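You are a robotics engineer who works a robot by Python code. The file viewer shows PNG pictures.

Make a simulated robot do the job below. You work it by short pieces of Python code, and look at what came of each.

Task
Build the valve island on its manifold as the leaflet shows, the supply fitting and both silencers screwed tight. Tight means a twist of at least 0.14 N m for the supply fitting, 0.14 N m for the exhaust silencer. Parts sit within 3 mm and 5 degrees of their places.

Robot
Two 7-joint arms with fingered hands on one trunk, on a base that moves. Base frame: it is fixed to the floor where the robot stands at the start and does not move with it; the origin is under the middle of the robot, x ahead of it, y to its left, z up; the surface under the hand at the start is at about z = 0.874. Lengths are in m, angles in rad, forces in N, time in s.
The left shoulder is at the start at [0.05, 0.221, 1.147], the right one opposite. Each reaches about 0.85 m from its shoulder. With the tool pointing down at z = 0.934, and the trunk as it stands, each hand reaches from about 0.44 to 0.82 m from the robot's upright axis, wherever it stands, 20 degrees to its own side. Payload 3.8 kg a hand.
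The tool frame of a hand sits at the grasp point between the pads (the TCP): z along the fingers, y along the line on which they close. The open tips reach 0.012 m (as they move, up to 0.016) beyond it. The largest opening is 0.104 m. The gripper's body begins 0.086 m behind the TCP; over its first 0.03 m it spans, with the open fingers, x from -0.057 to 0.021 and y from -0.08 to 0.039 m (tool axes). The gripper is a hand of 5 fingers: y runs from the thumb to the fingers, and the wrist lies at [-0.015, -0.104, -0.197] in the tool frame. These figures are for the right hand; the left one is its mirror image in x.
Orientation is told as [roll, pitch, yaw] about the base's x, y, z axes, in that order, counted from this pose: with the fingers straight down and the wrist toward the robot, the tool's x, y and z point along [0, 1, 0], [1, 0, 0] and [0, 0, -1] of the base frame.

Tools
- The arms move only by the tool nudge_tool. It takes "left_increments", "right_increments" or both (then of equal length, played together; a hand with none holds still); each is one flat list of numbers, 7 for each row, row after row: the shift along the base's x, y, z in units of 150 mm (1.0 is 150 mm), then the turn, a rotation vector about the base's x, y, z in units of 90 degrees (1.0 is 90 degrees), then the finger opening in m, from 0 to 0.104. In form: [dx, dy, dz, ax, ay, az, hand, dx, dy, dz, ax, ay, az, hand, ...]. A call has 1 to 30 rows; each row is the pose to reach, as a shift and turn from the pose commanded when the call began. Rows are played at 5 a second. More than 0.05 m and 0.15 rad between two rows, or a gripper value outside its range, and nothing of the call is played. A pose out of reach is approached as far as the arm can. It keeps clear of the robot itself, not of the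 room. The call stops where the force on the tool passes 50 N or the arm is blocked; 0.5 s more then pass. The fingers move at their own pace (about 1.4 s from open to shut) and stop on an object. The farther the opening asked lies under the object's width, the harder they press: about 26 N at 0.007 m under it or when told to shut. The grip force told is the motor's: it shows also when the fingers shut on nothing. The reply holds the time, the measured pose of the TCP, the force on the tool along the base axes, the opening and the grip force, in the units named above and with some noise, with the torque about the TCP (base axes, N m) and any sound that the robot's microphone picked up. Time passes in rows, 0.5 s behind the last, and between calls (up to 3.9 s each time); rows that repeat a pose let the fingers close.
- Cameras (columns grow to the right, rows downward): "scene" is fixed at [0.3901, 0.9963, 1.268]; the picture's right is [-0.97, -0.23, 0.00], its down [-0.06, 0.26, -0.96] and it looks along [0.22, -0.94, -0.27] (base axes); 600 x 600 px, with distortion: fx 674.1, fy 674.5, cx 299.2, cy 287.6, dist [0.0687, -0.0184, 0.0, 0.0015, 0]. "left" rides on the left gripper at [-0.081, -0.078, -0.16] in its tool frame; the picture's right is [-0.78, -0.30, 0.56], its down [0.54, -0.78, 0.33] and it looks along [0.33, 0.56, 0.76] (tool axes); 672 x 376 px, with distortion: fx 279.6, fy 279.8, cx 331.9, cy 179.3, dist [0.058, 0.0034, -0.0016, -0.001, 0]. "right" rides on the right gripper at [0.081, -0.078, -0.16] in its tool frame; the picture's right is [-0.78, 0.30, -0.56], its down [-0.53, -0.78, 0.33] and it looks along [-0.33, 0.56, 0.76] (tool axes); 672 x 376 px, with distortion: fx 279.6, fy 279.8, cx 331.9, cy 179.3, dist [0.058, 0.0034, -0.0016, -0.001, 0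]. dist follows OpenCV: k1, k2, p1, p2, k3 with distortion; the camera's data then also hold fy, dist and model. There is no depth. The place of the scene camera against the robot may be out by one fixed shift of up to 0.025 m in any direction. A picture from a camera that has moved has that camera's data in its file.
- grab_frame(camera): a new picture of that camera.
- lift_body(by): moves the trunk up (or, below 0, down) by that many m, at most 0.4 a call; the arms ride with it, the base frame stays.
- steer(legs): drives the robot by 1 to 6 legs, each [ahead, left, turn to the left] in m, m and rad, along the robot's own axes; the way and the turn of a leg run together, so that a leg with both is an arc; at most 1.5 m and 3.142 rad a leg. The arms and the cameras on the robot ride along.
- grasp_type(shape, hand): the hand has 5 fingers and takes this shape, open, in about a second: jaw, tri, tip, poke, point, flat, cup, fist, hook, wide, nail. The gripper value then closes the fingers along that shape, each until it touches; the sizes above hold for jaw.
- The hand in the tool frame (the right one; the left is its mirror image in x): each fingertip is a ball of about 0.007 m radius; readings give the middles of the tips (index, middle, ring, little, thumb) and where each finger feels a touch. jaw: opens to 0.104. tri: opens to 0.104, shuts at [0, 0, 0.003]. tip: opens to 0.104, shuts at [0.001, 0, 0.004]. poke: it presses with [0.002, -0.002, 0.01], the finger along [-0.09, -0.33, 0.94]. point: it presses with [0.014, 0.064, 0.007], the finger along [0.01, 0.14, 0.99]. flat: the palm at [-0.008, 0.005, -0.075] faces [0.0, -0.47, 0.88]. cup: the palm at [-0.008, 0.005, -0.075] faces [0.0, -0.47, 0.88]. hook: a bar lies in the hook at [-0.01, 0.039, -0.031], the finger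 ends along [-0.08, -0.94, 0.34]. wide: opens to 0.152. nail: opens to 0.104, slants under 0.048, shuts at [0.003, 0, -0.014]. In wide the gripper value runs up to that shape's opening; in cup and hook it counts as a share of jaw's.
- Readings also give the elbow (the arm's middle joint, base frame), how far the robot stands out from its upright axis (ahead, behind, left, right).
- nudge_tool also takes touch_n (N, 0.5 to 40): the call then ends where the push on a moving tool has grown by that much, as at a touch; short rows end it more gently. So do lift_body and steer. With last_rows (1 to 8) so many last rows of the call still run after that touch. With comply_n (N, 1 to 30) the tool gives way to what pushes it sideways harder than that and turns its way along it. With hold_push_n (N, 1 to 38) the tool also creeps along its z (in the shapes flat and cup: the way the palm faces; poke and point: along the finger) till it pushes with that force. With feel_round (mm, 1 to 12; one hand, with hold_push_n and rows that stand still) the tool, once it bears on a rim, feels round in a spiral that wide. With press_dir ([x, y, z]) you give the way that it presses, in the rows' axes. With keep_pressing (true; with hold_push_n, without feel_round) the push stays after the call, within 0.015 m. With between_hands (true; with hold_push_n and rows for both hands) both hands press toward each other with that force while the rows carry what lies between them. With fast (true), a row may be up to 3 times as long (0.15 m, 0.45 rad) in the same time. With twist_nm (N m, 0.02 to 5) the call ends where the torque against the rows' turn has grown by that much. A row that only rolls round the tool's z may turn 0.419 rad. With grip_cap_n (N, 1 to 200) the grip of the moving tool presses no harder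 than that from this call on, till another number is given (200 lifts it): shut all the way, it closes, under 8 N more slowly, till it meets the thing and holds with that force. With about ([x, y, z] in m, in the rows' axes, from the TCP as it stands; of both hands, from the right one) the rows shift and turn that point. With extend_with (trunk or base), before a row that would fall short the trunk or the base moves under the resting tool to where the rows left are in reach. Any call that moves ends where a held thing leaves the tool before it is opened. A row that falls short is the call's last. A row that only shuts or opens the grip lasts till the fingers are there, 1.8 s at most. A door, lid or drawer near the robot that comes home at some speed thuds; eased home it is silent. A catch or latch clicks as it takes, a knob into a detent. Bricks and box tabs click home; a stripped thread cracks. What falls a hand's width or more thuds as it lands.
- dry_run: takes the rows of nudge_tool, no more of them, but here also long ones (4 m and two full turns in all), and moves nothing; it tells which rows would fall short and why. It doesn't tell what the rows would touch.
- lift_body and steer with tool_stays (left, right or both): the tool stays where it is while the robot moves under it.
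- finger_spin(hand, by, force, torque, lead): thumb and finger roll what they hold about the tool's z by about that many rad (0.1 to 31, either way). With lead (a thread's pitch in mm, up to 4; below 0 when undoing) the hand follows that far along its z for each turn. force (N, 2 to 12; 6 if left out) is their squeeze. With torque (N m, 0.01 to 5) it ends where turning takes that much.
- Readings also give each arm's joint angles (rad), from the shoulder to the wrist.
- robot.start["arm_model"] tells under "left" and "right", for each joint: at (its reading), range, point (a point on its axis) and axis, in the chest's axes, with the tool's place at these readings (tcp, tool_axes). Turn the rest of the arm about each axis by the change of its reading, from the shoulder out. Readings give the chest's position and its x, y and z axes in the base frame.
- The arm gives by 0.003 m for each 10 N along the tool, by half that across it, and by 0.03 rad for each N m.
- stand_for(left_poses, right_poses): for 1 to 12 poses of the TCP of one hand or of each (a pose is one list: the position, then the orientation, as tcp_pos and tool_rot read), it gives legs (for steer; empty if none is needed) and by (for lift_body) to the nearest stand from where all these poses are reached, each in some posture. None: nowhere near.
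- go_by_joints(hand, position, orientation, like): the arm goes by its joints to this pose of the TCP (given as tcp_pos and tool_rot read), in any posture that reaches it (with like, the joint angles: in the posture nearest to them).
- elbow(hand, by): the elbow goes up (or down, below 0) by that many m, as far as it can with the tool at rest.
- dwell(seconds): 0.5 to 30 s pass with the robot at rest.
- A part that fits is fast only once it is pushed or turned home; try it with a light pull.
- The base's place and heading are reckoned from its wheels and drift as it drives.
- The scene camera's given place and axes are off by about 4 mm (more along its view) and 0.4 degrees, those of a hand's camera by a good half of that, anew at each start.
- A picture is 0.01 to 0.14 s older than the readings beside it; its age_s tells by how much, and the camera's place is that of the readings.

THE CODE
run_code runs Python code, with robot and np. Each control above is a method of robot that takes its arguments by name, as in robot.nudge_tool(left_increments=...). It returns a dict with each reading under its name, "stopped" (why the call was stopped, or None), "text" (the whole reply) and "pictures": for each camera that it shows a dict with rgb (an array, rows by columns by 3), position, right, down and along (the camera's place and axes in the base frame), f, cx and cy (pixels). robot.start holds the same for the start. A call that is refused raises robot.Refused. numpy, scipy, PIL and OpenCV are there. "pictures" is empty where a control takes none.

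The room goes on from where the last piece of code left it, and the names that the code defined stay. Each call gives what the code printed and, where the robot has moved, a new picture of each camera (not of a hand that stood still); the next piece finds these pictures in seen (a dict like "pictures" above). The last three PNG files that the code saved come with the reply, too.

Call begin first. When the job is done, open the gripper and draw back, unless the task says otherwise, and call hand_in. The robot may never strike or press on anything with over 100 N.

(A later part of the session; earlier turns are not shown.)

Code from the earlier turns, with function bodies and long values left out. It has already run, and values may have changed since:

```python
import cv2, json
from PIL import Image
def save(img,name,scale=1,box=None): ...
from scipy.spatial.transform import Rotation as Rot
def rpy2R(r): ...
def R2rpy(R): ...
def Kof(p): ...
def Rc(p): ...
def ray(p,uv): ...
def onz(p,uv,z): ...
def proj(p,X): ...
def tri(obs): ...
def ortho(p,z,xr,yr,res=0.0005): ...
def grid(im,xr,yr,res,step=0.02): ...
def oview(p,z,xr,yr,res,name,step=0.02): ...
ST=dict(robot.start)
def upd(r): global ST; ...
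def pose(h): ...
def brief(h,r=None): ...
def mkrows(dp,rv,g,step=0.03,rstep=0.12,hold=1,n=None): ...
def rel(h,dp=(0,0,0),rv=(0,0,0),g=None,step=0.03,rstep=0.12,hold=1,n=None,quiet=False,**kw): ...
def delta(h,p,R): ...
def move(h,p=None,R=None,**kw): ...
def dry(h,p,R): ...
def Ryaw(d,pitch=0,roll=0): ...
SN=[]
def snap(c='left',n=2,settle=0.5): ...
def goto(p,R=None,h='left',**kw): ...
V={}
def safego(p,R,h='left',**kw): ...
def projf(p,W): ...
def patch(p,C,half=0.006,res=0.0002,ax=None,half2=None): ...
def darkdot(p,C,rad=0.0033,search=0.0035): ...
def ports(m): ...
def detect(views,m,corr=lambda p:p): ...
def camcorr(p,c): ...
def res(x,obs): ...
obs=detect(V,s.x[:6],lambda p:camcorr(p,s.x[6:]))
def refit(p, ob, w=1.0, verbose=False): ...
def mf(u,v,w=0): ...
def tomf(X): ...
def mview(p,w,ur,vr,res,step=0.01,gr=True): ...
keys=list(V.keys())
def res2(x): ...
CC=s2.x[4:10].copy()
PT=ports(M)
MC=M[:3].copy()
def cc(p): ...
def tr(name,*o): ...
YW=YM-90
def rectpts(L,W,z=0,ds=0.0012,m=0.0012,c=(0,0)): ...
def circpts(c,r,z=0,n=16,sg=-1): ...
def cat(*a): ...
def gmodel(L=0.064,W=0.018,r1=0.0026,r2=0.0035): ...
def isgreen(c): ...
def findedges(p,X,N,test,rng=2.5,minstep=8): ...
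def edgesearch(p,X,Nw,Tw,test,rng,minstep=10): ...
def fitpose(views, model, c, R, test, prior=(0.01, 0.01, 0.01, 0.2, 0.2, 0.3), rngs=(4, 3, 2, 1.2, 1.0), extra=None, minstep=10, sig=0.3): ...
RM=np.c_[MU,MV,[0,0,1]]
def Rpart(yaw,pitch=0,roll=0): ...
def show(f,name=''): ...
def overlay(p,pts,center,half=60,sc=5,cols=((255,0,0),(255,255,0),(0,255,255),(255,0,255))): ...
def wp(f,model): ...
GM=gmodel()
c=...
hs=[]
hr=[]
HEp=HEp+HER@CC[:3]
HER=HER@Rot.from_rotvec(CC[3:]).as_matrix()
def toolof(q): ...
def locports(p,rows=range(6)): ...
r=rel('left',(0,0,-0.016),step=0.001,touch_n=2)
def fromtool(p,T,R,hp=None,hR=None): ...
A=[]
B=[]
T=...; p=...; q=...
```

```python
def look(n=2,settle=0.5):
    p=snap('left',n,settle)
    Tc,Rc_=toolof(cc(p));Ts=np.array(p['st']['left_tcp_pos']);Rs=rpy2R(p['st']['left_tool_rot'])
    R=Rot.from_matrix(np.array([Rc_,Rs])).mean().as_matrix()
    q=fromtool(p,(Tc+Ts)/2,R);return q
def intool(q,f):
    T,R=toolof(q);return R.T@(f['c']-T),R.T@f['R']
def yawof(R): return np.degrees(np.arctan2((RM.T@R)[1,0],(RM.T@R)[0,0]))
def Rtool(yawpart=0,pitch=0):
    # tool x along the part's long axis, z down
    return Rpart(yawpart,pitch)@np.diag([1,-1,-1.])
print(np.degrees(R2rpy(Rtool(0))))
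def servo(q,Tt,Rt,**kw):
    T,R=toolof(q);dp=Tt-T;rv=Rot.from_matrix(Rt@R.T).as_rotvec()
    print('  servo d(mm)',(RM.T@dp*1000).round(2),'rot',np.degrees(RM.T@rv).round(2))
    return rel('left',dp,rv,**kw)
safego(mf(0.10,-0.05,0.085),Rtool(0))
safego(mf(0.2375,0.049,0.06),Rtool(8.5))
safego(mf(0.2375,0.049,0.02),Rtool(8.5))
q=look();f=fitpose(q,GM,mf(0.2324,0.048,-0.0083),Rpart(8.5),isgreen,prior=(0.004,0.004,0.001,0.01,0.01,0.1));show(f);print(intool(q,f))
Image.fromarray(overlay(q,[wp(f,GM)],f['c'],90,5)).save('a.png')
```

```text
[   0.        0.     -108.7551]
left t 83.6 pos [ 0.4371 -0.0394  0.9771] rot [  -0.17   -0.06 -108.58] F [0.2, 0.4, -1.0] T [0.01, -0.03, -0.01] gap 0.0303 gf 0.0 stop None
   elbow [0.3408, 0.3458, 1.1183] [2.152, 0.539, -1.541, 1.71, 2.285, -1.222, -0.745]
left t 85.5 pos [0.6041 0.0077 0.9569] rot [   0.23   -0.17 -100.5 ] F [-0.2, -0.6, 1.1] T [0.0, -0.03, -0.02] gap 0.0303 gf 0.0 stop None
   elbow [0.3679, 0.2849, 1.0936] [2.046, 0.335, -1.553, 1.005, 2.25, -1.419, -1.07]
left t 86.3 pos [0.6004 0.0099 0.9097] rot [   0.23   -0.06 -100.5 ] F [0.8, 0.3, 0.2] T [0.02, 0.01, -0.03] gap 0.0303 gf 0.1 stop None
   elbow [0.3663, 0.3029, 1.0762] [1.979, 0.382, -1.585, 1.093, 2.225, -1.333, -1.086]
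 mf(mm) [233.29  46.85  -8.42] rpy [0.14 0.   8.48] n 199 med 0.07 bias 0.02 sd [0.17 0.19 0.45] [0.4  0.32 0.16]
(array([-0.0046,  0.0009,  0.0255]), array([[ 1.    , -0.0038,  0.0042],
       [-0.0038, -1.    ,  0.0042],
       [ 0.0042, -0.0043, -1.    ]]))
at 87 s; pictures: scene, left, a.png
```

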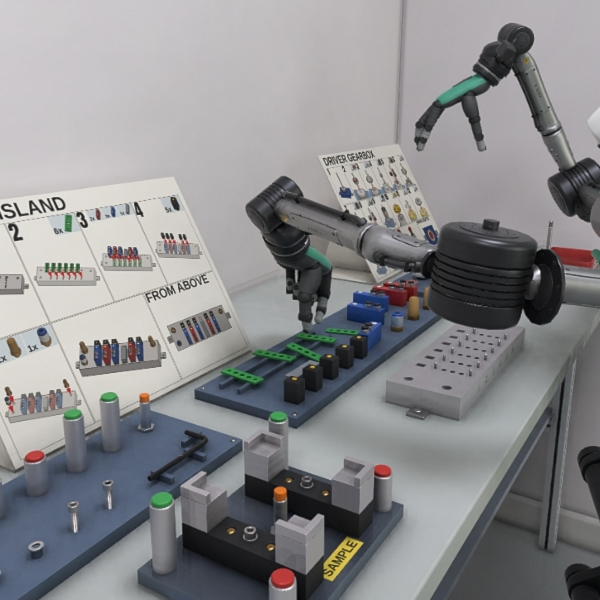

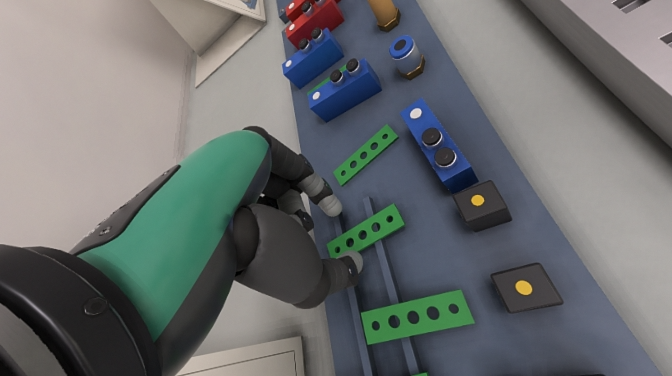

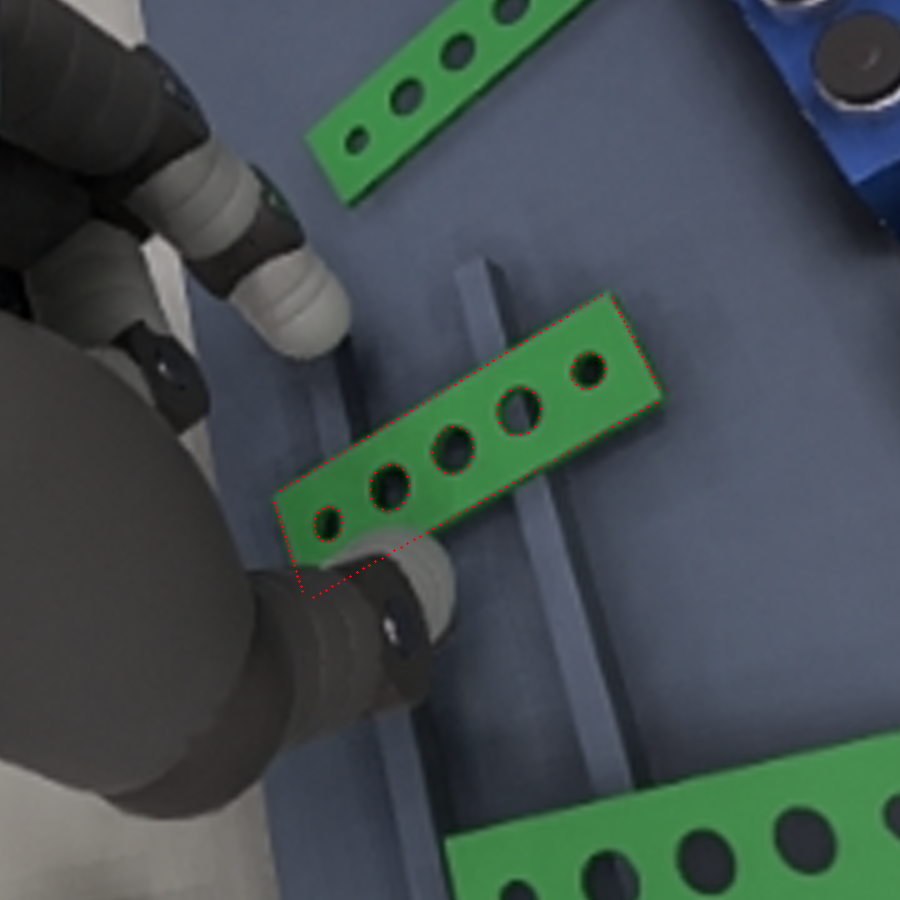

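```python
Tt=f['c']+f['R']@np.array([0.0045,0,0.0045])
servo(q,Tt,Rtool(yawof(f['R'])),step=0.004,touch_n=3)
q=look();f=fitpose(q,GM,f['c'],Rpart(8.5),isgreen,prior=(0.004,0.004,0.001,0.01,0.01,0.1));show(f);print(intool(q,f)[0]*1000,ST.get('left_touch'),ST['left_fingertips'])
Image.fromarray(overlay(q,[wp(f,GM)],f['c'],90,5)).save('a.png')
```

```text
servo d(mm) [  0.19  -0.9  -21.01] rot [0.07 0.25 0.22]
left t 88.4 pos [0.6005 0.0146 0.8885] rot [  -0.34    0.06 -100.15] F [0.1, 0.1, 0.3] T [-0.01, 0.0, 0.02] gap 0.0303 gf 0.1 stop None
 mf(mm) [233.48  47.67  -8.41] rpy [ 0.13 -0.48  8.8 ] n 196 med 0.08 bias 0.05 sd [0.18 0.21 0.42] [0.37 0.38 0.2 ]
[-3.7738  4.2922  4.1615] [[-0.0029, 0.0234, 0.0134], None, None, None, None] [[-0.0003, 0.0203, 0.0043], [0.0091, -0.0036, -0.0471], [0.0253, -0.0074, -0.0546], [0.0368, -0.0081, -0.0625], [0.0008, -0.0218, 0.0029]]
at 89 s; pictures: scene, left, a.png
```

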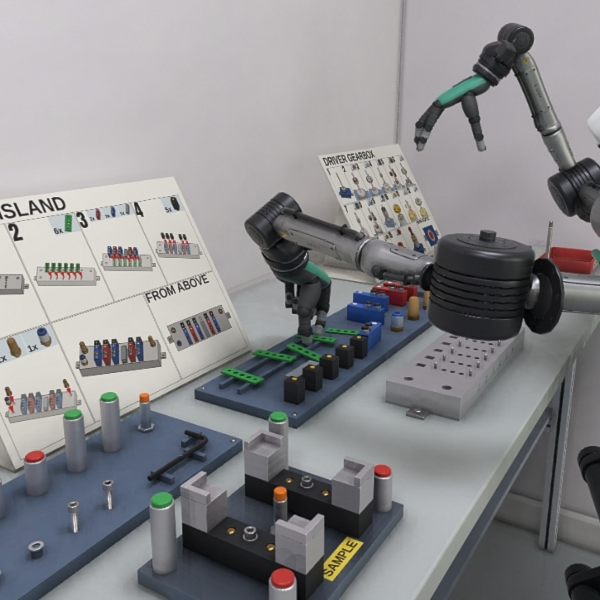

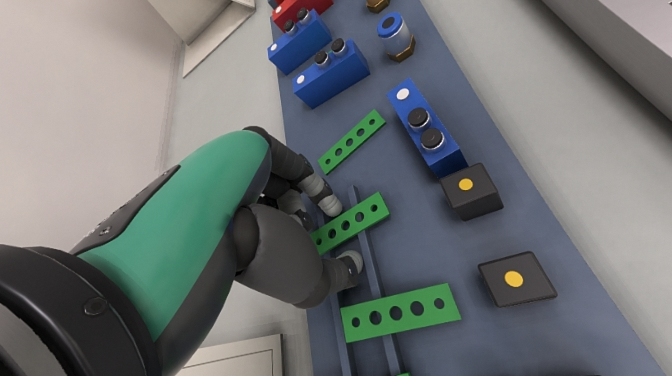

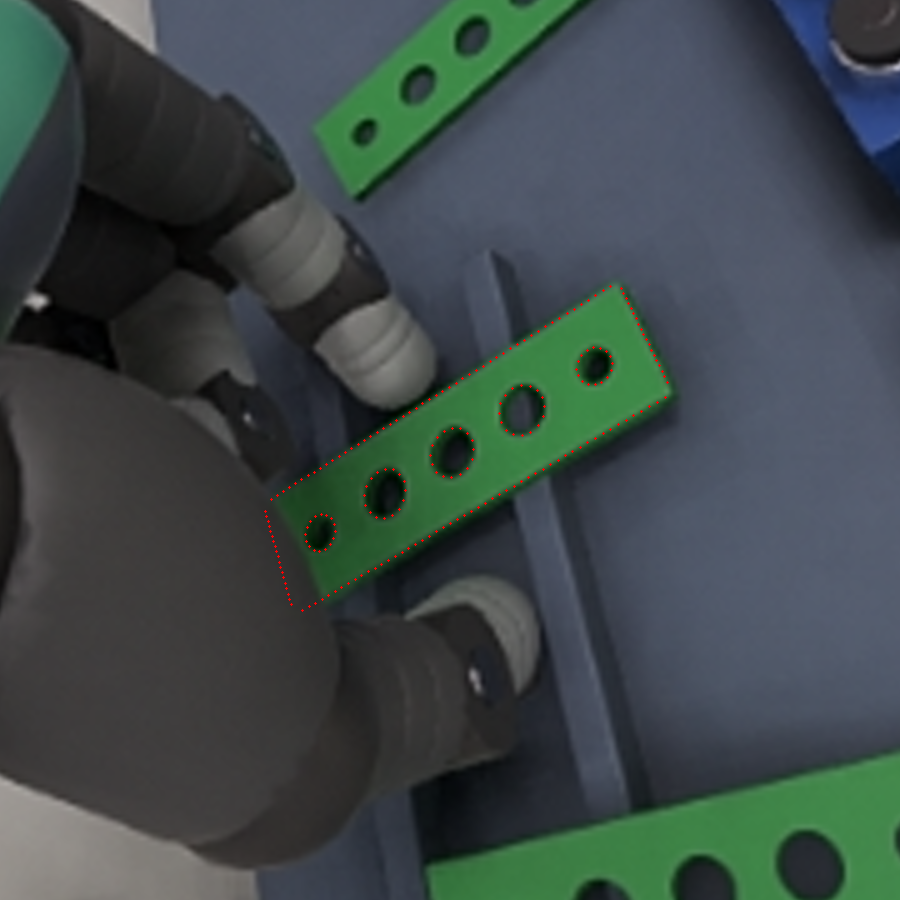

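```python
def upd(r):
    for h in('left','right'):
        if h+'_tcp_pos' in r: ST.pop(h+'_touch',None)
    for k,v in r.items():
        if k!='pictures': ST[k]=v
    return r
for it in range(3):
    Tt=f['c']+f['R']@np.array([0.0045,0,0.0045])
    servo(q,Tt,Rtool(yawof(f['R'])),step=0.004)
    q=look();f=fitpose(q,GM,f['c'],Rpart(8.5),isgreen,prior=(0.004,0.004,0.001,0.01,0.01,0.1));print(intool(q,f)[0]*1000,ST.get('left_touch'),ST['left_joint angles'],ST['chest position'],ST['left_tool_rot'])
```

```text
servo d(mm) [ 1.29 -4.14  0.4 ] rot [ 0.02 -0.35  0.22]
left t 89.8 pos [0.6004 0.0096 0.8905] rot [  0.     0.06 -99.98] F [0.2, 0.5, -0.6] T [0.0, -0.02, 0.0] gap 0.0303 gf 0.1 stop None
[-3.6194 -0.1971  4.6559] None [1.944, 0.391, -1.587, 1.115, 2.199, -1.3, -1.079] [0.0499, -0.0006, 1.049] [0.0, 0.001, -1.745]
  servo d(mm) [ 0.81  0.33 -0.13] rot [-0.13 -0.02 -0.11]
left t 90.8 pos [0.6003 0.0094 0.8905] rot [  0.     0.06 -99.98] F [-0.5, 0.2, -0.2] T [0.03, -0.02, -0.01] gap 0.0303 gf 0.1 stop None
[-3.7228 -0.2892  4.4609] None [1.944, 0.391, -1.587, 1.115, 2.199, -1.3, -1.079] [0.0499, -0.0006, 1.049] [0.0, 0.001, -1.745]
  servo d(mm) [0.7  0.39 0.06] rot [-0.13 -0.02 -0.17]
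left t 92.0 pos [0.5993 0.0106 0.8898] rot [  0.06  -0.34 -99.92] F [-0.5, 0.5, 0.2] T [0.01, 0.02, 0.01] gap 0.0303 gf 0.1 stop None
[-4.5493  0.3496  4.5638] None [1.941, 0.394, -1.581, 1.115, 2.201, -1.299, -1.086] [0.05, -0.0006, 1.049] [0.001, -0.006, -1.744]
at 93 s; pictures: scene, left
```

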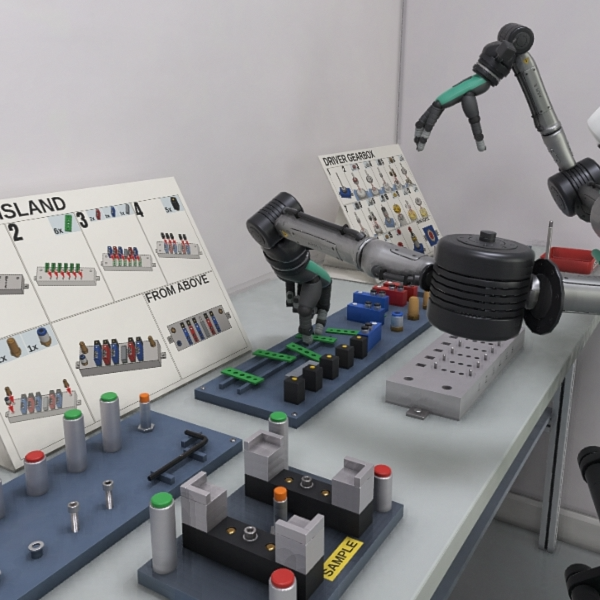

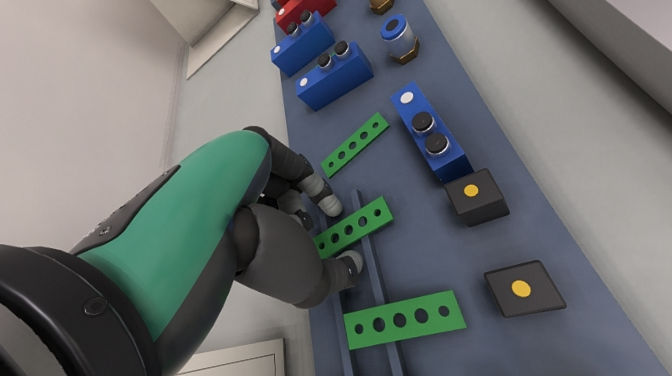

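```python
r=rel('left',g=0.0,hold=2,grip_cap_n=7);print(ST.get('left_touch'),ST['left_fingertips'])
q=look();f=fitpose(q,GM,f['c'],f['R'],isgreen,prior=(0.004,0.004,0.002,0.1,0.1,0.1));show(f);print(intool(q,f))
im1=overlay(q,[wp(f,GM)],f['c'],70,5);HC,HR=intool(q,f)
rel('left',(0,0,0.03),step=0.006)
def held(q,model,test,pr=(0.003,0.002,0.003,0.1,0.15,0.1),**kw):
    global HC,HR
    T,R=toolof(q);f=fitpose(q,model,T+R@HC,R@HR,test,prior=pr,**kw);HC,HR=intool(q,f)
    print('  in hand',(HC*1000).round(2),Rot.from_matrix(np.diag([1,-1,-1.])@HR).as_euler('xyz',degrees=True).round(2),'n',f['n'],'med %.2f'%f['med']);return f
q=look();f=held(q,GM,isgreen);print(ST.get('left_touch'),ST['left_fingertips'])
Image.fromarray(np.hstack([im1,overlay(q,[wp(f,GM)],f['c'],70,5)])).save('a.png')
```

```text
left t 94.4 pos [0.5998 0.0096 0.891 ] rot [  0.06  -0.34 -99.92] F [-0.4, 0.2, 2.9] T [0.05, 0.0, -0.05] gap 0.0129 gf 5.0 stop None
[[-0.0015, 0.0085, 0.0055], None, None, None, [0.0003, -0.0104, 0.0059]] [[-0.0007, 0.0134, 0.0038], [0.0077, -0.0032, -0.054], [0.0256, -0.0068, -0.0611], [0.0359, -0.007, -0.0668], [0.0004, -0.0154, 0.0029]]
 mf(mm) [232.46  46.8   -8.63] rpy [-0.12 -0.63  7.98] n 161 med 0.08 bias 0.03 sd [0.29 0.33 0.7 ] [0.7  0.67 0.34]
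(array([-0.0045, -0.0001,  0.0062]), array([[ 0.9999,  0.0149, -0.0086],
       [ 0.0149, -0.9999,  0.0039],
       [-0.0086, -0.0041, -1.    ]]))
left t 96.0 pos [0.601  0.0108 0.8999] rot [   0.06   -0.34 -100.04] F [0.5, 0.0, 0.6] T [0.02, 0.0, -0.01] gap 0.0013 gf 0.7 stop stopped in row 4 (left hand): the held thing left the tool; the commanded pose is now the measured one
  in hand [-3.6   0.3   7.14] [34.31 -1.55 -0.4 ] n 34 med 0.09
None [[-0.0021, 0.0019, 0.0034], [0.0089, -0.0035, -0.0508], [0.0249, -0.0071, -0.0578], [0.0369, -0.0071, -0.0635], [0.0005, -0.0077, 0.0027]]
at 97 s; pictures: scene, left, a.png
```

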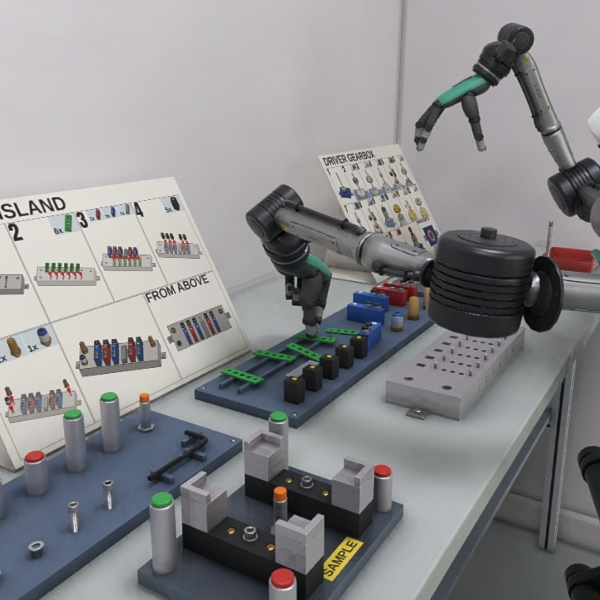

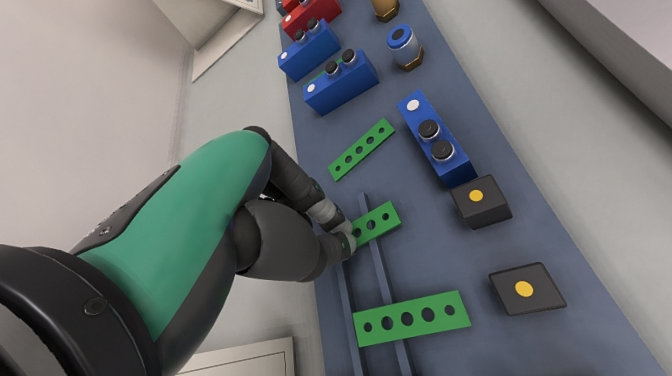

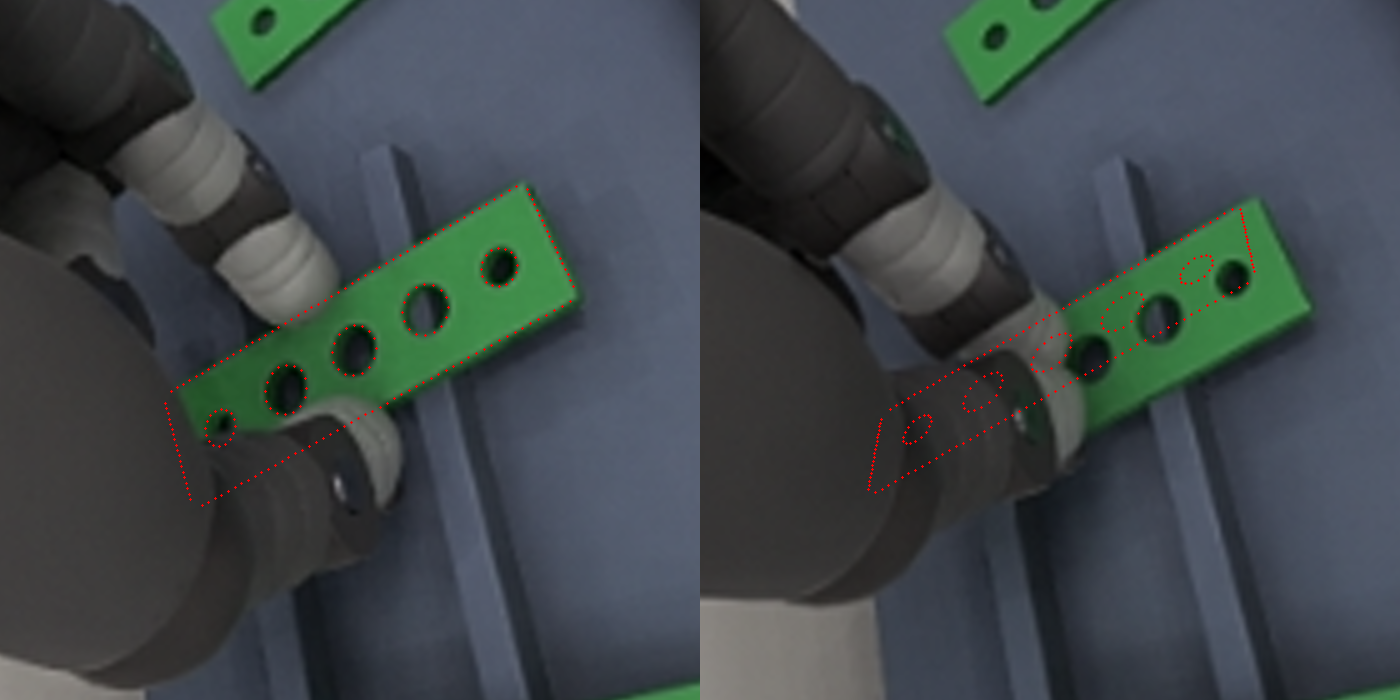

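```python
rel('left',(0,0,0.015),step=0.005)
rel('left',(0,0,0.09),g=0.03)
safego([0.52,0.25,1.08],Ryaw(-60))
safego([0.50,0.50,1.13],Ryaw(10))
sims=[]
for sh,g in(('tip',0.018),('nail',0.074),('nail',0.062),('nail',0.045),('nail',0.028),('nail',0.015)):
    if ST['left_shape']!=sh: upd(robot.grasp_type(shape=sh,hand='left'))
    rel('left',g=g,hold=3,quiet=True);print(sh,g,ST['left_finger_gap'],ST['left_fingertips'][0],ST['left_fingertips'][4])
    sc=snap('scene',4,0.5)
    T,R=pose('left')
    if not sims: c=projf(sc,T).astype(int);print(c,np.linalg.norm(T-sc['position']))
    sims.append(cv2.resize(sc['rgb'][c[1]-100:c[1]+40,c[0]-80:c[0]+80],None,fx=3,fy=3,interpolation=cv2.INTER_CUBIC))
Image.fromarray(np.vstack([np.hstack(sims[:3]),np.hstack(sims[3:])])).save('b.png')
```

```text
left t 99.8 pos [0.6    0.0114 0.915 ] rot [  0.06  -0.34 -99.92] F [-0.7, 0.6, 0.0] T [0.0, -0.01, 0.0] gap 0.0004 gf 6.9 stop None
left t 101.1 pos [0.5998 0.0096 1.0042] rot [  0.06  -0.34 -99.92] F [0.3, -0.5, 0.6] T [-0.01, 0.02, 0.01] gap 0.0302 gf 0.1 stop None
left t 103.4 pos [0.5231 0.2511 1.0832] rot [  0.23  -0.11 -60.22] F [0.1, 0.5, -0.7] T [0.02, -0.01, -0.03] gap 0.0303 gf 0.1 stop None
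   elbow [0.2248, 0.4678, 1.1157] [2.344, 1.108, -1.508, 1.571, 2.117, -1.494, -0.452]
left t 106.2 pos [0.4977 0.501  1.1267] rot [ 0.06  0.17 10.37] F [0.3, -0.4, 0.1] T [0.0, 0.0, 0.01] gap 0.0303 gf 0.0 stop None
   elbow [0.1519, 0.5012, 1.1014] [2.641, 1.363, -1.618, 1.466, 1.484, -1.691, 0.234]
tip 0.018 0.0163 [-0.0008, 0.0147, 0.0044] [-0.0001, -0.0169, 0.0027]
[309 287] 0.5262806950668055
nail 0.074 0.0741 [0.0005, 0.0432, 0.0046] [0.0, -0.0451, 0.0035]
nail 0.062 0.0619 [0.0, 0.0385, -0.0034] [-0.0007, -0.0386, -0.0053]
nail 0.045 0.0457 [-0.0009, 0.0301, -0.0139] [-0.0008, -0.0294, -0.0152]
nail 0.028 0.0289 [-0.0021, 0.0207, -0.0137] [-0.0024, -0.0221, -0.015]
nail 0.015 0.0145 [-0.0028, 0.0148, -0.0132] [-0.0037, -0.015, -0.0141]
at 120 s; pictures: scene, left, b.png
```

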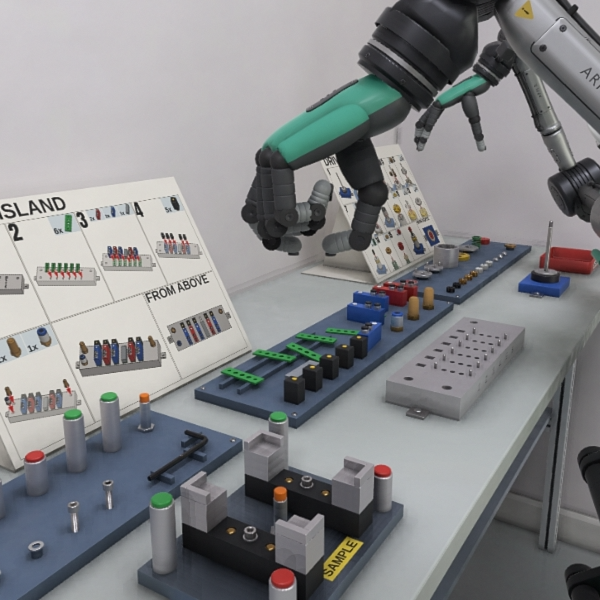

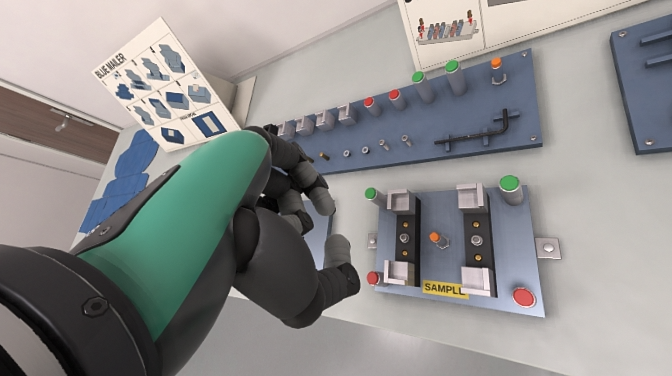

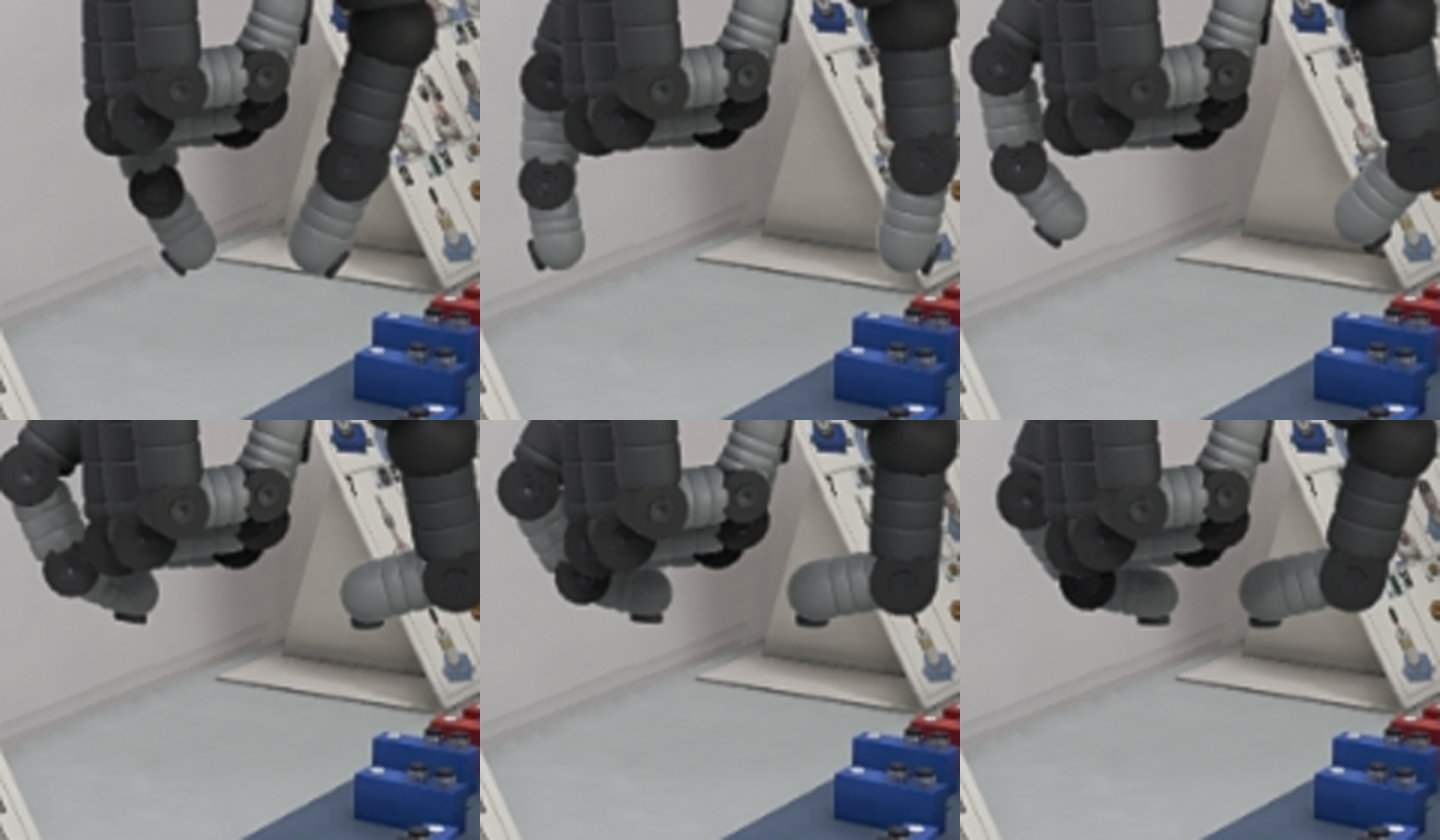

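```python
upd(robot.grasp_type(shape='tip',hand='left'));rel('left',g=0.03,hold=2,quiet=True)
safego([0.50,0.25,1.08],Ryaw(-60))
safego(mf(0.06,0.05,0.09),Rtool(0))
def meas():
    q=look();q2=locports(SN[-1]);T,R=toolof(q2);return q2,T,R
cum=np.zeros(3);T0=None
for dp,kw in [((0,0,0),{}),((-0.06,-0.06,-0.04),{}),((0,0,0),{}),((0,0,-0.01),dict(step=0.002)),((0,0,-0.01),dict(step=0.002,touch_n=3)),((0,0.001,0),{}),((0,0.001,0),{}),((0,0.001,0),{}),((0,-0.001,0),{}),((0,-0.001,0),{}),((0,-0.001,0),{}),((0.001,0,0),{}),((0.001,0,0),{}),((0.001,0,0),{}),((-0.001,0,0),{}),((-0.001,0,0),{}),((-0.001,0,0),{}),((0,0,0.01),dict(step=0.002)),((0,0,-0.01),dict(step=0.002))]:
    rel('left',RM@np.array(dp),quiet=True,**kw);cum+=dp
    q2,T,R=meas()
    if T0 is None: T0=tomf(T)
    print(np.array(dp)*1000,'err',((tomf(T)-T0-cum)*1000).round(2),'rot',np.degrees(RM.T@Rot.from_matrix(R@Rtool(0).T).as_rotvec()).round(2),'read-true',((tomf(ST['left_tcp_pos'])-tomf(T))*1000).round(1),q2['nob'],ST['chest position'])
```

```text
left t 126.0 pos [0.5012 0.2499 1.0823] rot [ -0.06  -0.11 -59.82] F [0.6, -0.7, 0.7] T [0.01, 0.04, 0.03] gap 0.0316 gf 0.0 stop None
   elbow [0.2115, 0.4778, 1.1148] [2.37, 1.164, -1.511, 1.66, 2.131, -1.492, -0.405]
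left t 128.2 pos [0.4305 0.0677 0.9835] rot [  -0.17    0.17 -108.69] F [-0.3, -0.1, 0.0] T [-0.04, -0.01, 0.01] gap 0.0316 gf 0.1 stop None
   elbow [0.2928, 0.4198, 1.1086] [2.147, 0.848, -1.522, 1.857, 2.328, -1.349, -0.859]
[0 0 0] err [0. 0. 0.] rot [0.18 0.14 0.08] read-true [0.1 1.4 0.9] 18 [0.0494, 0.0002, 1.0512]
[-60. -60. -40.] err [-0.01  3.01 -2.55] rot [ 0.15 -0.    0.08] read-true [ 1.3 -0.6  0. ] 14 [0.0494, -0.0013, 1.0493]
[0 0 0] err [-0.03  3.03 -2.56] rot [ 0.11 -0.02  0.06] read-true [ 1.3 -0.6  0. ] 14 [0.0493, -0.0013, 1.0493]
[  0.   0. -10.] err [ 0.37  3.41 -1.13] rot [0.16 0.21 0.06] read-true [ 1.4 -0.6  0.8] 12 [0.0493, -0.0013, 1.0493]
[  0.   0. -10.] err [ 0.11  3.75 -0.02] rot [0.23 0.07 0.11] read-true [ 1.3 -0.9 -0. ] 11 [0.0493, -0.0013, 1.0493]
[0. 1. 0.] err [ 0.4   2.73 -0.37] rot [0.22 0.15 0.09] read-true [ 1.2 -0.9  0. ] 11 [0.0493, -0.0013, 1.0493]
[0. 1. 0.] err [ 0.97  3.14 -0.81] rot [0.14 0.1  0.05] read-true [-0.9 -1.  -0.2] 11 [0.0493, -0.0013, 1.0493]
[0. 1. 0.] err [ 0.68  3.04 -0.08] rot [0.19 0.06 0.08] read-true [ 1.1 -0.7  0.6] 11 [0.0493, -0.0013, 1.0493]
[ 0. -1.  0.] err [ 0.69  3.98 -0.14] rot [0.16 0.09 0.06] read-true [ 1.  -0.6  0.7] 11 [0.0493, -0.0013, 1.0493]
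[ 0. -1.  0.] err [ 0.37  3.33 -0.09] rot [0.22 0.08 0.09] read-true [-0.8 -1.5  0.5] 11 [0.0493, 0.0006, 1.049]
[ 0. -1.  0.] err [-0.21  3.8  -0.47] rot [0.19 0.07 0.11] read-true [ 1.4 -1.1 -0.5] 11 [0.0493, 0.0006, 1.049]
[1. 0. 0.] err [-0.47  2.94 -0.79] rot [0.2  0.06 0.09] read-true [ 1.8 -0.2  0.4] 11 [0.0493, 0.0006, 1.049]
[1. 0. 0.] err [ 0.12  3.53 -0.36] rot [0.25 0.29 0.08] read-true [ 0.2 -1.3 -0.7] 11 [0.0493, 0.0006, 1.049]
[1. 0. 0.] err [-0.89  3.52 -0.34] rot [0.25 0.3  0.08] read-true [ 0.2 -1.2 -0.7] 11 [0.0493, 0.0006, 1.049]
[-1.  0.  0.] err [ 0.39  3.53 -0.77] rot [0.24 0.31 0.08] read-true [ 0.6 -2.5 -0.3] 11 [0.0493, 0.0006, 1.049]
[-1.  0.  0.] err [ 0.17  3.88 -0.04] rot [0.23 0.16 0.08] read-true [ 0.9 -0.6  0.6] 11 [0.0493, 0.0006, 1.049]
[-1.  0.  0.] err [ 0.77  3.4  -0.76] rot [0.19 0.08 0.08] read-true [ 0.2 -1.8 -0.1] 11 [0.0493, 0.0006, 1.049]
[ 0.  0. 10.] err [ 1.15  2.85 -0.12] rot [0.22 0.33 0.09] read-true [0.1 0.3 0.3] 13 [0.0493, 0.0006, 1.049]
[  0.   0. -10.] err [ 1.    2.92 -0.57] rot [0.19 0.06 0.07] read-true [ 1.1  0.4 -0.1] 11 [0.0493, 0.0006, 1.049]
at 152 s; pictures: scene, left
```

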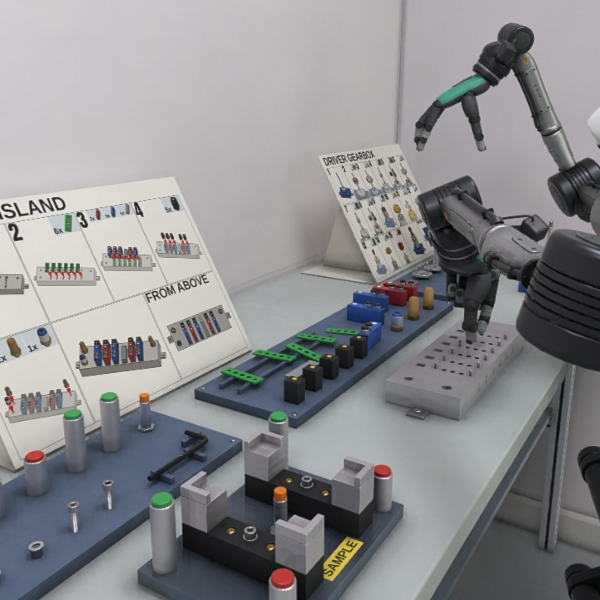

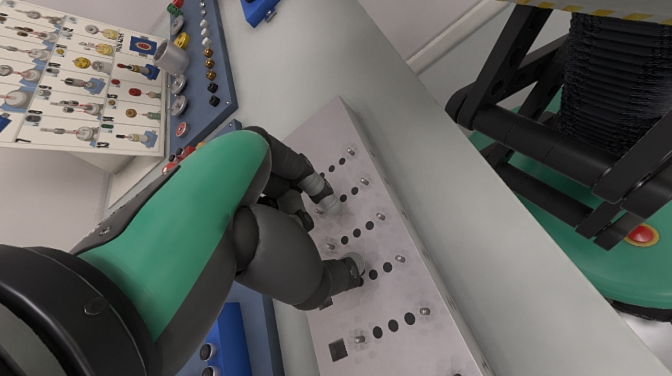

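```python
def mkrows(dp,rv,g,step=0.03,rstep=0.12,hold=1,n=None):
    dp=np.array(dp,float);rv=np.array(rv,float)
    if n is not None: fr=list(np.arange(1,n+1)/n)
    else:
        D=max(np.linalg.norm(dp),np.linalg.norm(rv)*0.25)
        mx=min(step/max(np.linalg.norm(dp),1e-9),rstep/max(np.linalg.norm(rv),1e-9))
        if D<1e-9 or mx>=1 and D<0.002: fr=[1.0]
        else:
            tail=[];s_=0.0015/D
            while s_<mx and sum(tail)+s_<0.8 and step<0.049: tail.append(s_);s_*=2
            rem=1-sum(tail);m=int(np.ceil(rem/mx-1e-9));fr=list(np.cumsum([rem/m]*m+tail[::-1]))
    rows=[]
    for a in fr+[1.0]*hold: rows+=list(dp*a/0.15)+list(rv*a/(np.pi/2))+[g]
    return [float(x) for x in rows]
def go(p,R,h='left',step=0.03,check=True,**kw):
    if check:
        t=dry(h,p,R)['text']
        if not t.startswith('every row'): raise Exception(t.split(h+' fingertips')[0])
    r=move(h,p,R,step=step,quiet=True,**kw)
    if r['stopped']: raise Exception(r['stopped'])
    if ST[h+'_elbow'][2]<1.05: print('LOW ELBOW',ST[h+'_elbow'])
    return r
FLAT=(0.004,0.004,0.0015,0.01,0.01,0.1)
def approach(f,model,test,off,Rrel=np.diag([1,-1,-1.]),heights=(0.008,0),tol=0.0007,prior=FLAT,maxit=4,**kw):
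    # bring TCP to part point 'off' (part axes), re-measuring on the way
    q=look();f=fitpose(q,model,f['c'],f['R'],test,prior=prior,**kw);show(f)
    for h in heights:
        for it in range(maxit):
            Tt=f['c']+f['R']@(np.array(off)+[0,0,h]);Rt=f['R']@Rrel
            T,R=toolof(q);e=np.abs(R.T@(Tt-T));er=np.linalg.norm(Rot.from_matrix(Rt@R.T).as_rotvec())
            if e.max()<(tol if h==0 else 0.0015) and er<0.015: break
            r=servo(q,Tt,Rt,step=0.003,touch_n=3,quiet=True)
            q=look();f=fitpose(q,model,f['c'],f['R'],test,prior=prior,rngs=(3,2,1.2,1),**kw)
            if r['stopped']: print('touch',ST.get('left_touch'));return q,f,False
    print('  part in tool',(intool(q,f)[0]*1000).round(2),'n',f['n'],ST.get('left_touch'));return q,f,True
go(mf(0.12,0.03,0.08),Rtool(0));go(mf(0.2375,0.048,0.06),Rtool(8));go(mf(0.2375,0.048,0.02),Rtool(8))
q,f,ok=approach(dict(c=mf(0.2327,0.047,-0.0084),R=Rpart(8.3)),GM,isgreen,(0.0047,0,0.0016))
Image.fromarray(overlay(q,[wp(f,GM)],f['c'],70,5)).save('a.png')
```

```text
mf(mm) [232.2   47.26  -8.65] rpy [-0.2  -0.27  7.5 ] n 203 med 0.07 bias 0.02 sd [0.17 0.2  0.48] [0.42 0.34 0.16]
  servo d(mm) [ -0.74  -0.4  -18.73] rot [-0.38 -0.13 -0.63]
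  servo d(mm) [-0.73 -0.34 -8.44] rot [ 0.17 -0.12  0.01]
  part in tool [-5.38 -0.14  2.03] n 193 None
at 162 s; pictures: scene, left, a.png
```

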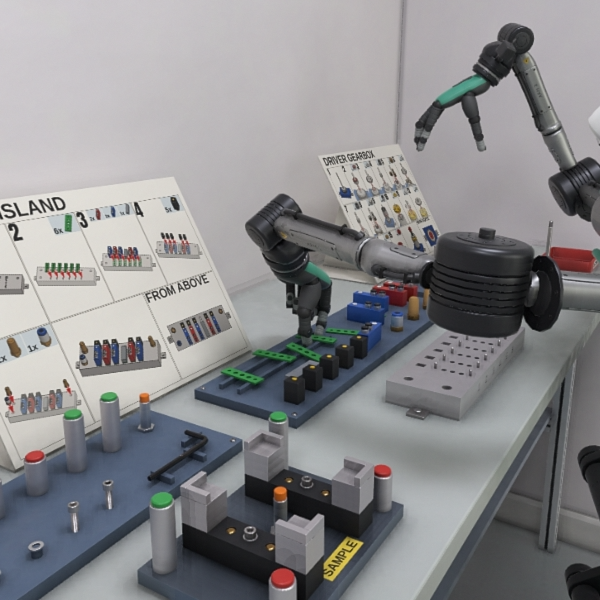

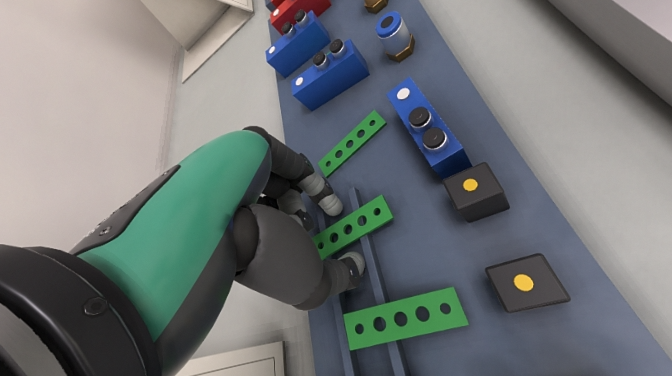

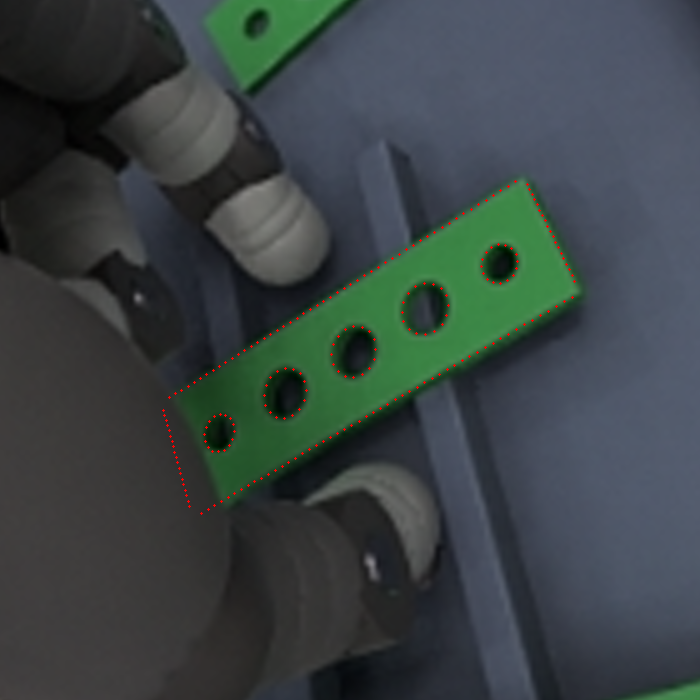

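```python
r=rel('left',g=0.0,hold=2,grip_cap_n=6);print(ST.get('left_touch'),ST['left_fingertips'])
HC,HR=intool(q,f)
q=look();f=held(q,GM,isgreen);print(ST['left_mean force'],ST['left_finger_gap'],ST['left_gripper_force'])
im1=overlay(q,[wp(f,GM)],f['c'],70,5)
r=rel('left',(0,0,0.02),step=0.004)
q=look();f=held(q,GM,isgreen);print(ST.get('left_touch'),ST['left_fingertips'])
Image.fromarray(np.hstack([im1,overlay(q,[wp(f,GM)],f['c'],70,5)])).save('a.png')
```

```text
left t 163.8 pos [0.601  0.0091 0.8876] rot [   0.17   -0.23 -101.24] F [0.7, 0.4, 0.2] T [-0.01, -0.02, 0.0] gap 0.0133 gf 6.0 stop None
[[-0.0006, 0.0089, 0.0032], None, None, None, [-0.0004, -0.0082, 0.0032]] [[0.0001, 0.013, 0.0037], [0.0079, -0.0039, -0.0536], [0.025, -0.0069, -0.0631], [0.036, -0.0074, -0.0686], [-0.0001, -0.0144, 0.0039]]
  in hand [-5.38  0.46  2.64] [ 0.2  -0.82 -0.38] n 169 med 0.07
[-0.04, -0.16, 0.6] 0.0125 6.2
left t 166.1 pos [0.6004 0.0097 0.9064] rot [   0.17   -0.23 -101.24] F [-0.9, 0.3, 0.7] T [0.0, -0.01, -0.02] gap 0.0124 gf 5.6 stop None
  in hand [-5.98 -0.12  1.54] [ 1.71 -0.57 -0.7 ] n 163 med 0.08
[[0.0005, 0.0087, 0.0039], None, None, None, [0.0004, -0.009, 0.0027]] [[-0.0002, 0.0145, 0.0036], [0.0079, -0.0024, -0.0588], [0.0246, -0.0054, -0.0658], [0.0369, -0.005, -0.0704], [-0.0001, -0.0144, 0.0039]]
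at 167 s; pictures: scene, left, a.png
```

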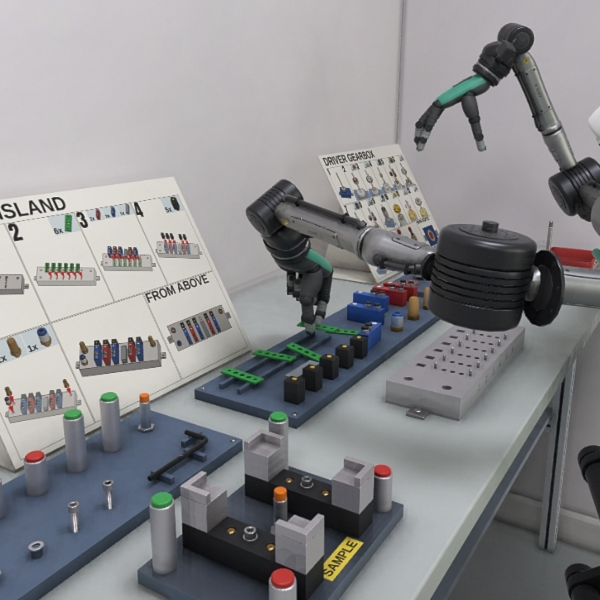

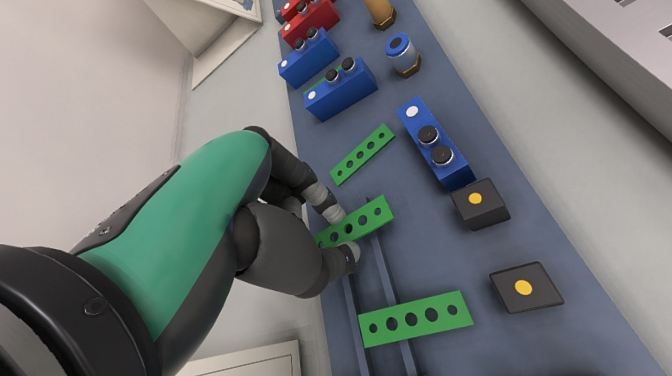

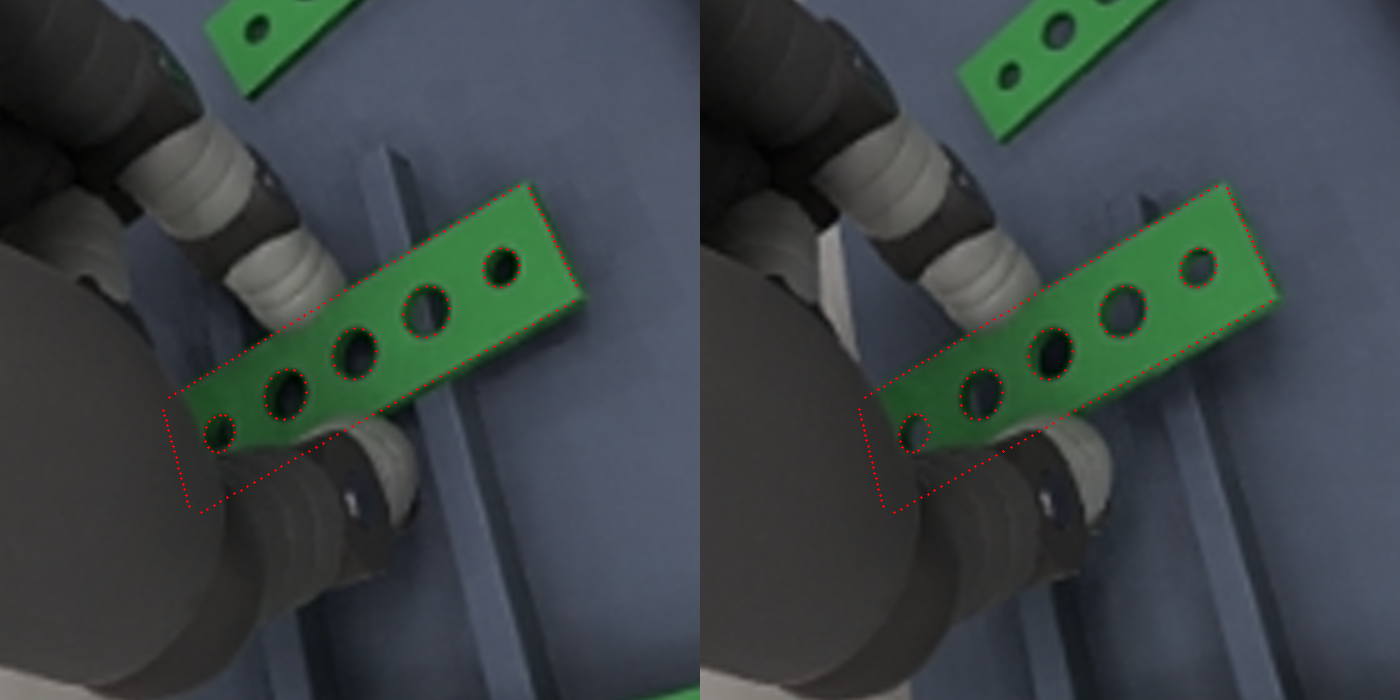

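```python
SV=[0.033*(2.5-i) for i in range(6)]
rel('left',(0,0,0.04),step=0.01,quiet=True)
go(mf(0.10,-0.03,0.065),Rtool(0),step=0.02);go(mf(0.0055,SV[5],0.05),Rtool(0),step=0.02);go(mf(0.0055,SV[5],0.025),Rtool(0),step=0.01)
q=look();q=locports(SN[-1]);print(q['nob'],q['rms']);f=held(q,GM,isgreen);show(f)
Image.fromarray(overlay(q,[wp(f,GM)],f['c'],100,5)).save('a.png')
anyc=lambda c:np.ones(len(c),bool)
ismetal=lambda c:(c.min(1)>75)&((c.max(1)-c.min(1))<0.22*c.max(1))
QM={k:refit(cc(V[k]),[(PT[i,j],uv) for kk,i,j,uv,_ in obs if kk==k],0.2) for k in keys}
def manmodel(x):
    su,sl,sw,u0,u1,vv,hu,hu2,hv,hr=x
    parts=[]
    for v in SV:
        a,b=rectpts(sl,sw,0,0.0016,0.0014,(su,v));parts.append((a,-b))
    parts.append(rectpts(u1-u0,2*vv,0,0.005,0.003,((u0+u1)/2,0)))
    parts+=[circpts((hu,hv),hr,0,20),circpts((hu,-hv),hr,0,20),circpts((hu2,hv),hr,0,20)]
    return parts
x0=np.array([0.0447,0.0128,0.0108,-0.036,0.0637,0.1546,0.041,-0.011,0.135,0.0064])
parts=manmodel(x0);lab=np.concatenate([np.full(len(a[0]),i) for i,a in enumerate(parts)]);Pm,Nm=cat(*parts)
D=[]
for k,p in QM.items():
    X=MC+Pm@RM.T;ok,e,n=edgesearch(p,X,Nm@RM.T,np.cross(Nm,[0,0,1])@RM.T,ismetal,1.5)
    sc_=((projf(p,X+Nm@RM.T*1e-3)-projf(p,X))*n).sum(1)
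    d=((e-projf(p,X))*n).sum(1)/sc_;d[~ok]=np.nan;D.append(d)
D=np.array(D)
for name,sel in(('sock',lab<6),('outline',lab==6)):
    for nn in([1,0,0],[-1,0,0],[0,1,0],[0,-1,0]):
        m=sel&(Nm@nn>0.9);print(name,nn,np.nanmedian(D[:,m]).round(3),np.nanpercentile(D[:,m],[25,75]))
for l in(7,8,9):
    m=lab==l;d=np.nanmedian(D[:,m],0);g_=np.isfinite(d);print(l,np.linalg.lstsq(np.c_[Nm[m][:,:2],-np.ones(m.sum())][g_],d[g_],rcond=None)[0])
```

```text
8 0.34437695775662414
  in hand [-7.64 -1.93 -1.91] [ 3.23  2.16 -1.5 ] n 145 med 0.12
 mf(mm) [ -0.69 -79.66  30.31] rpy [ 2.17  3.36 -2.05] n 145 med 0.12 bias -0.03 sd [0.34 0.4  0.79] [0.69 0.67 0.38]
sock [1, 0, 0] 0.098 [-0.0064  0.1752]
sock [-1, 0, 0] -0.043 [-0.1051  0.0365]
sock [0, 1, 0] 0.148 [-0.0222  0.3061]
sock [0, -1, 0] -0.19 [-0.3013 -0.097 ]
outline [1, 0, 0] -0.054 [-0.1361  0.0278]
outline [-1, 0, 0] -0.1 [-0.1698 -0.0251]
outline [0, 1, 0] 0.21 [0.0161 0.279 ]
outline [0, -1, 0] 0.019 [-0.0696  0.1267]
7 [-0.2109 -0.013  -0.0011]
8 [-0.1497  0.4306 -0.1994]
9 [ 0.0664 -0.0345  0.1067]
at 175 s; pictures: scene, left, a.png
```

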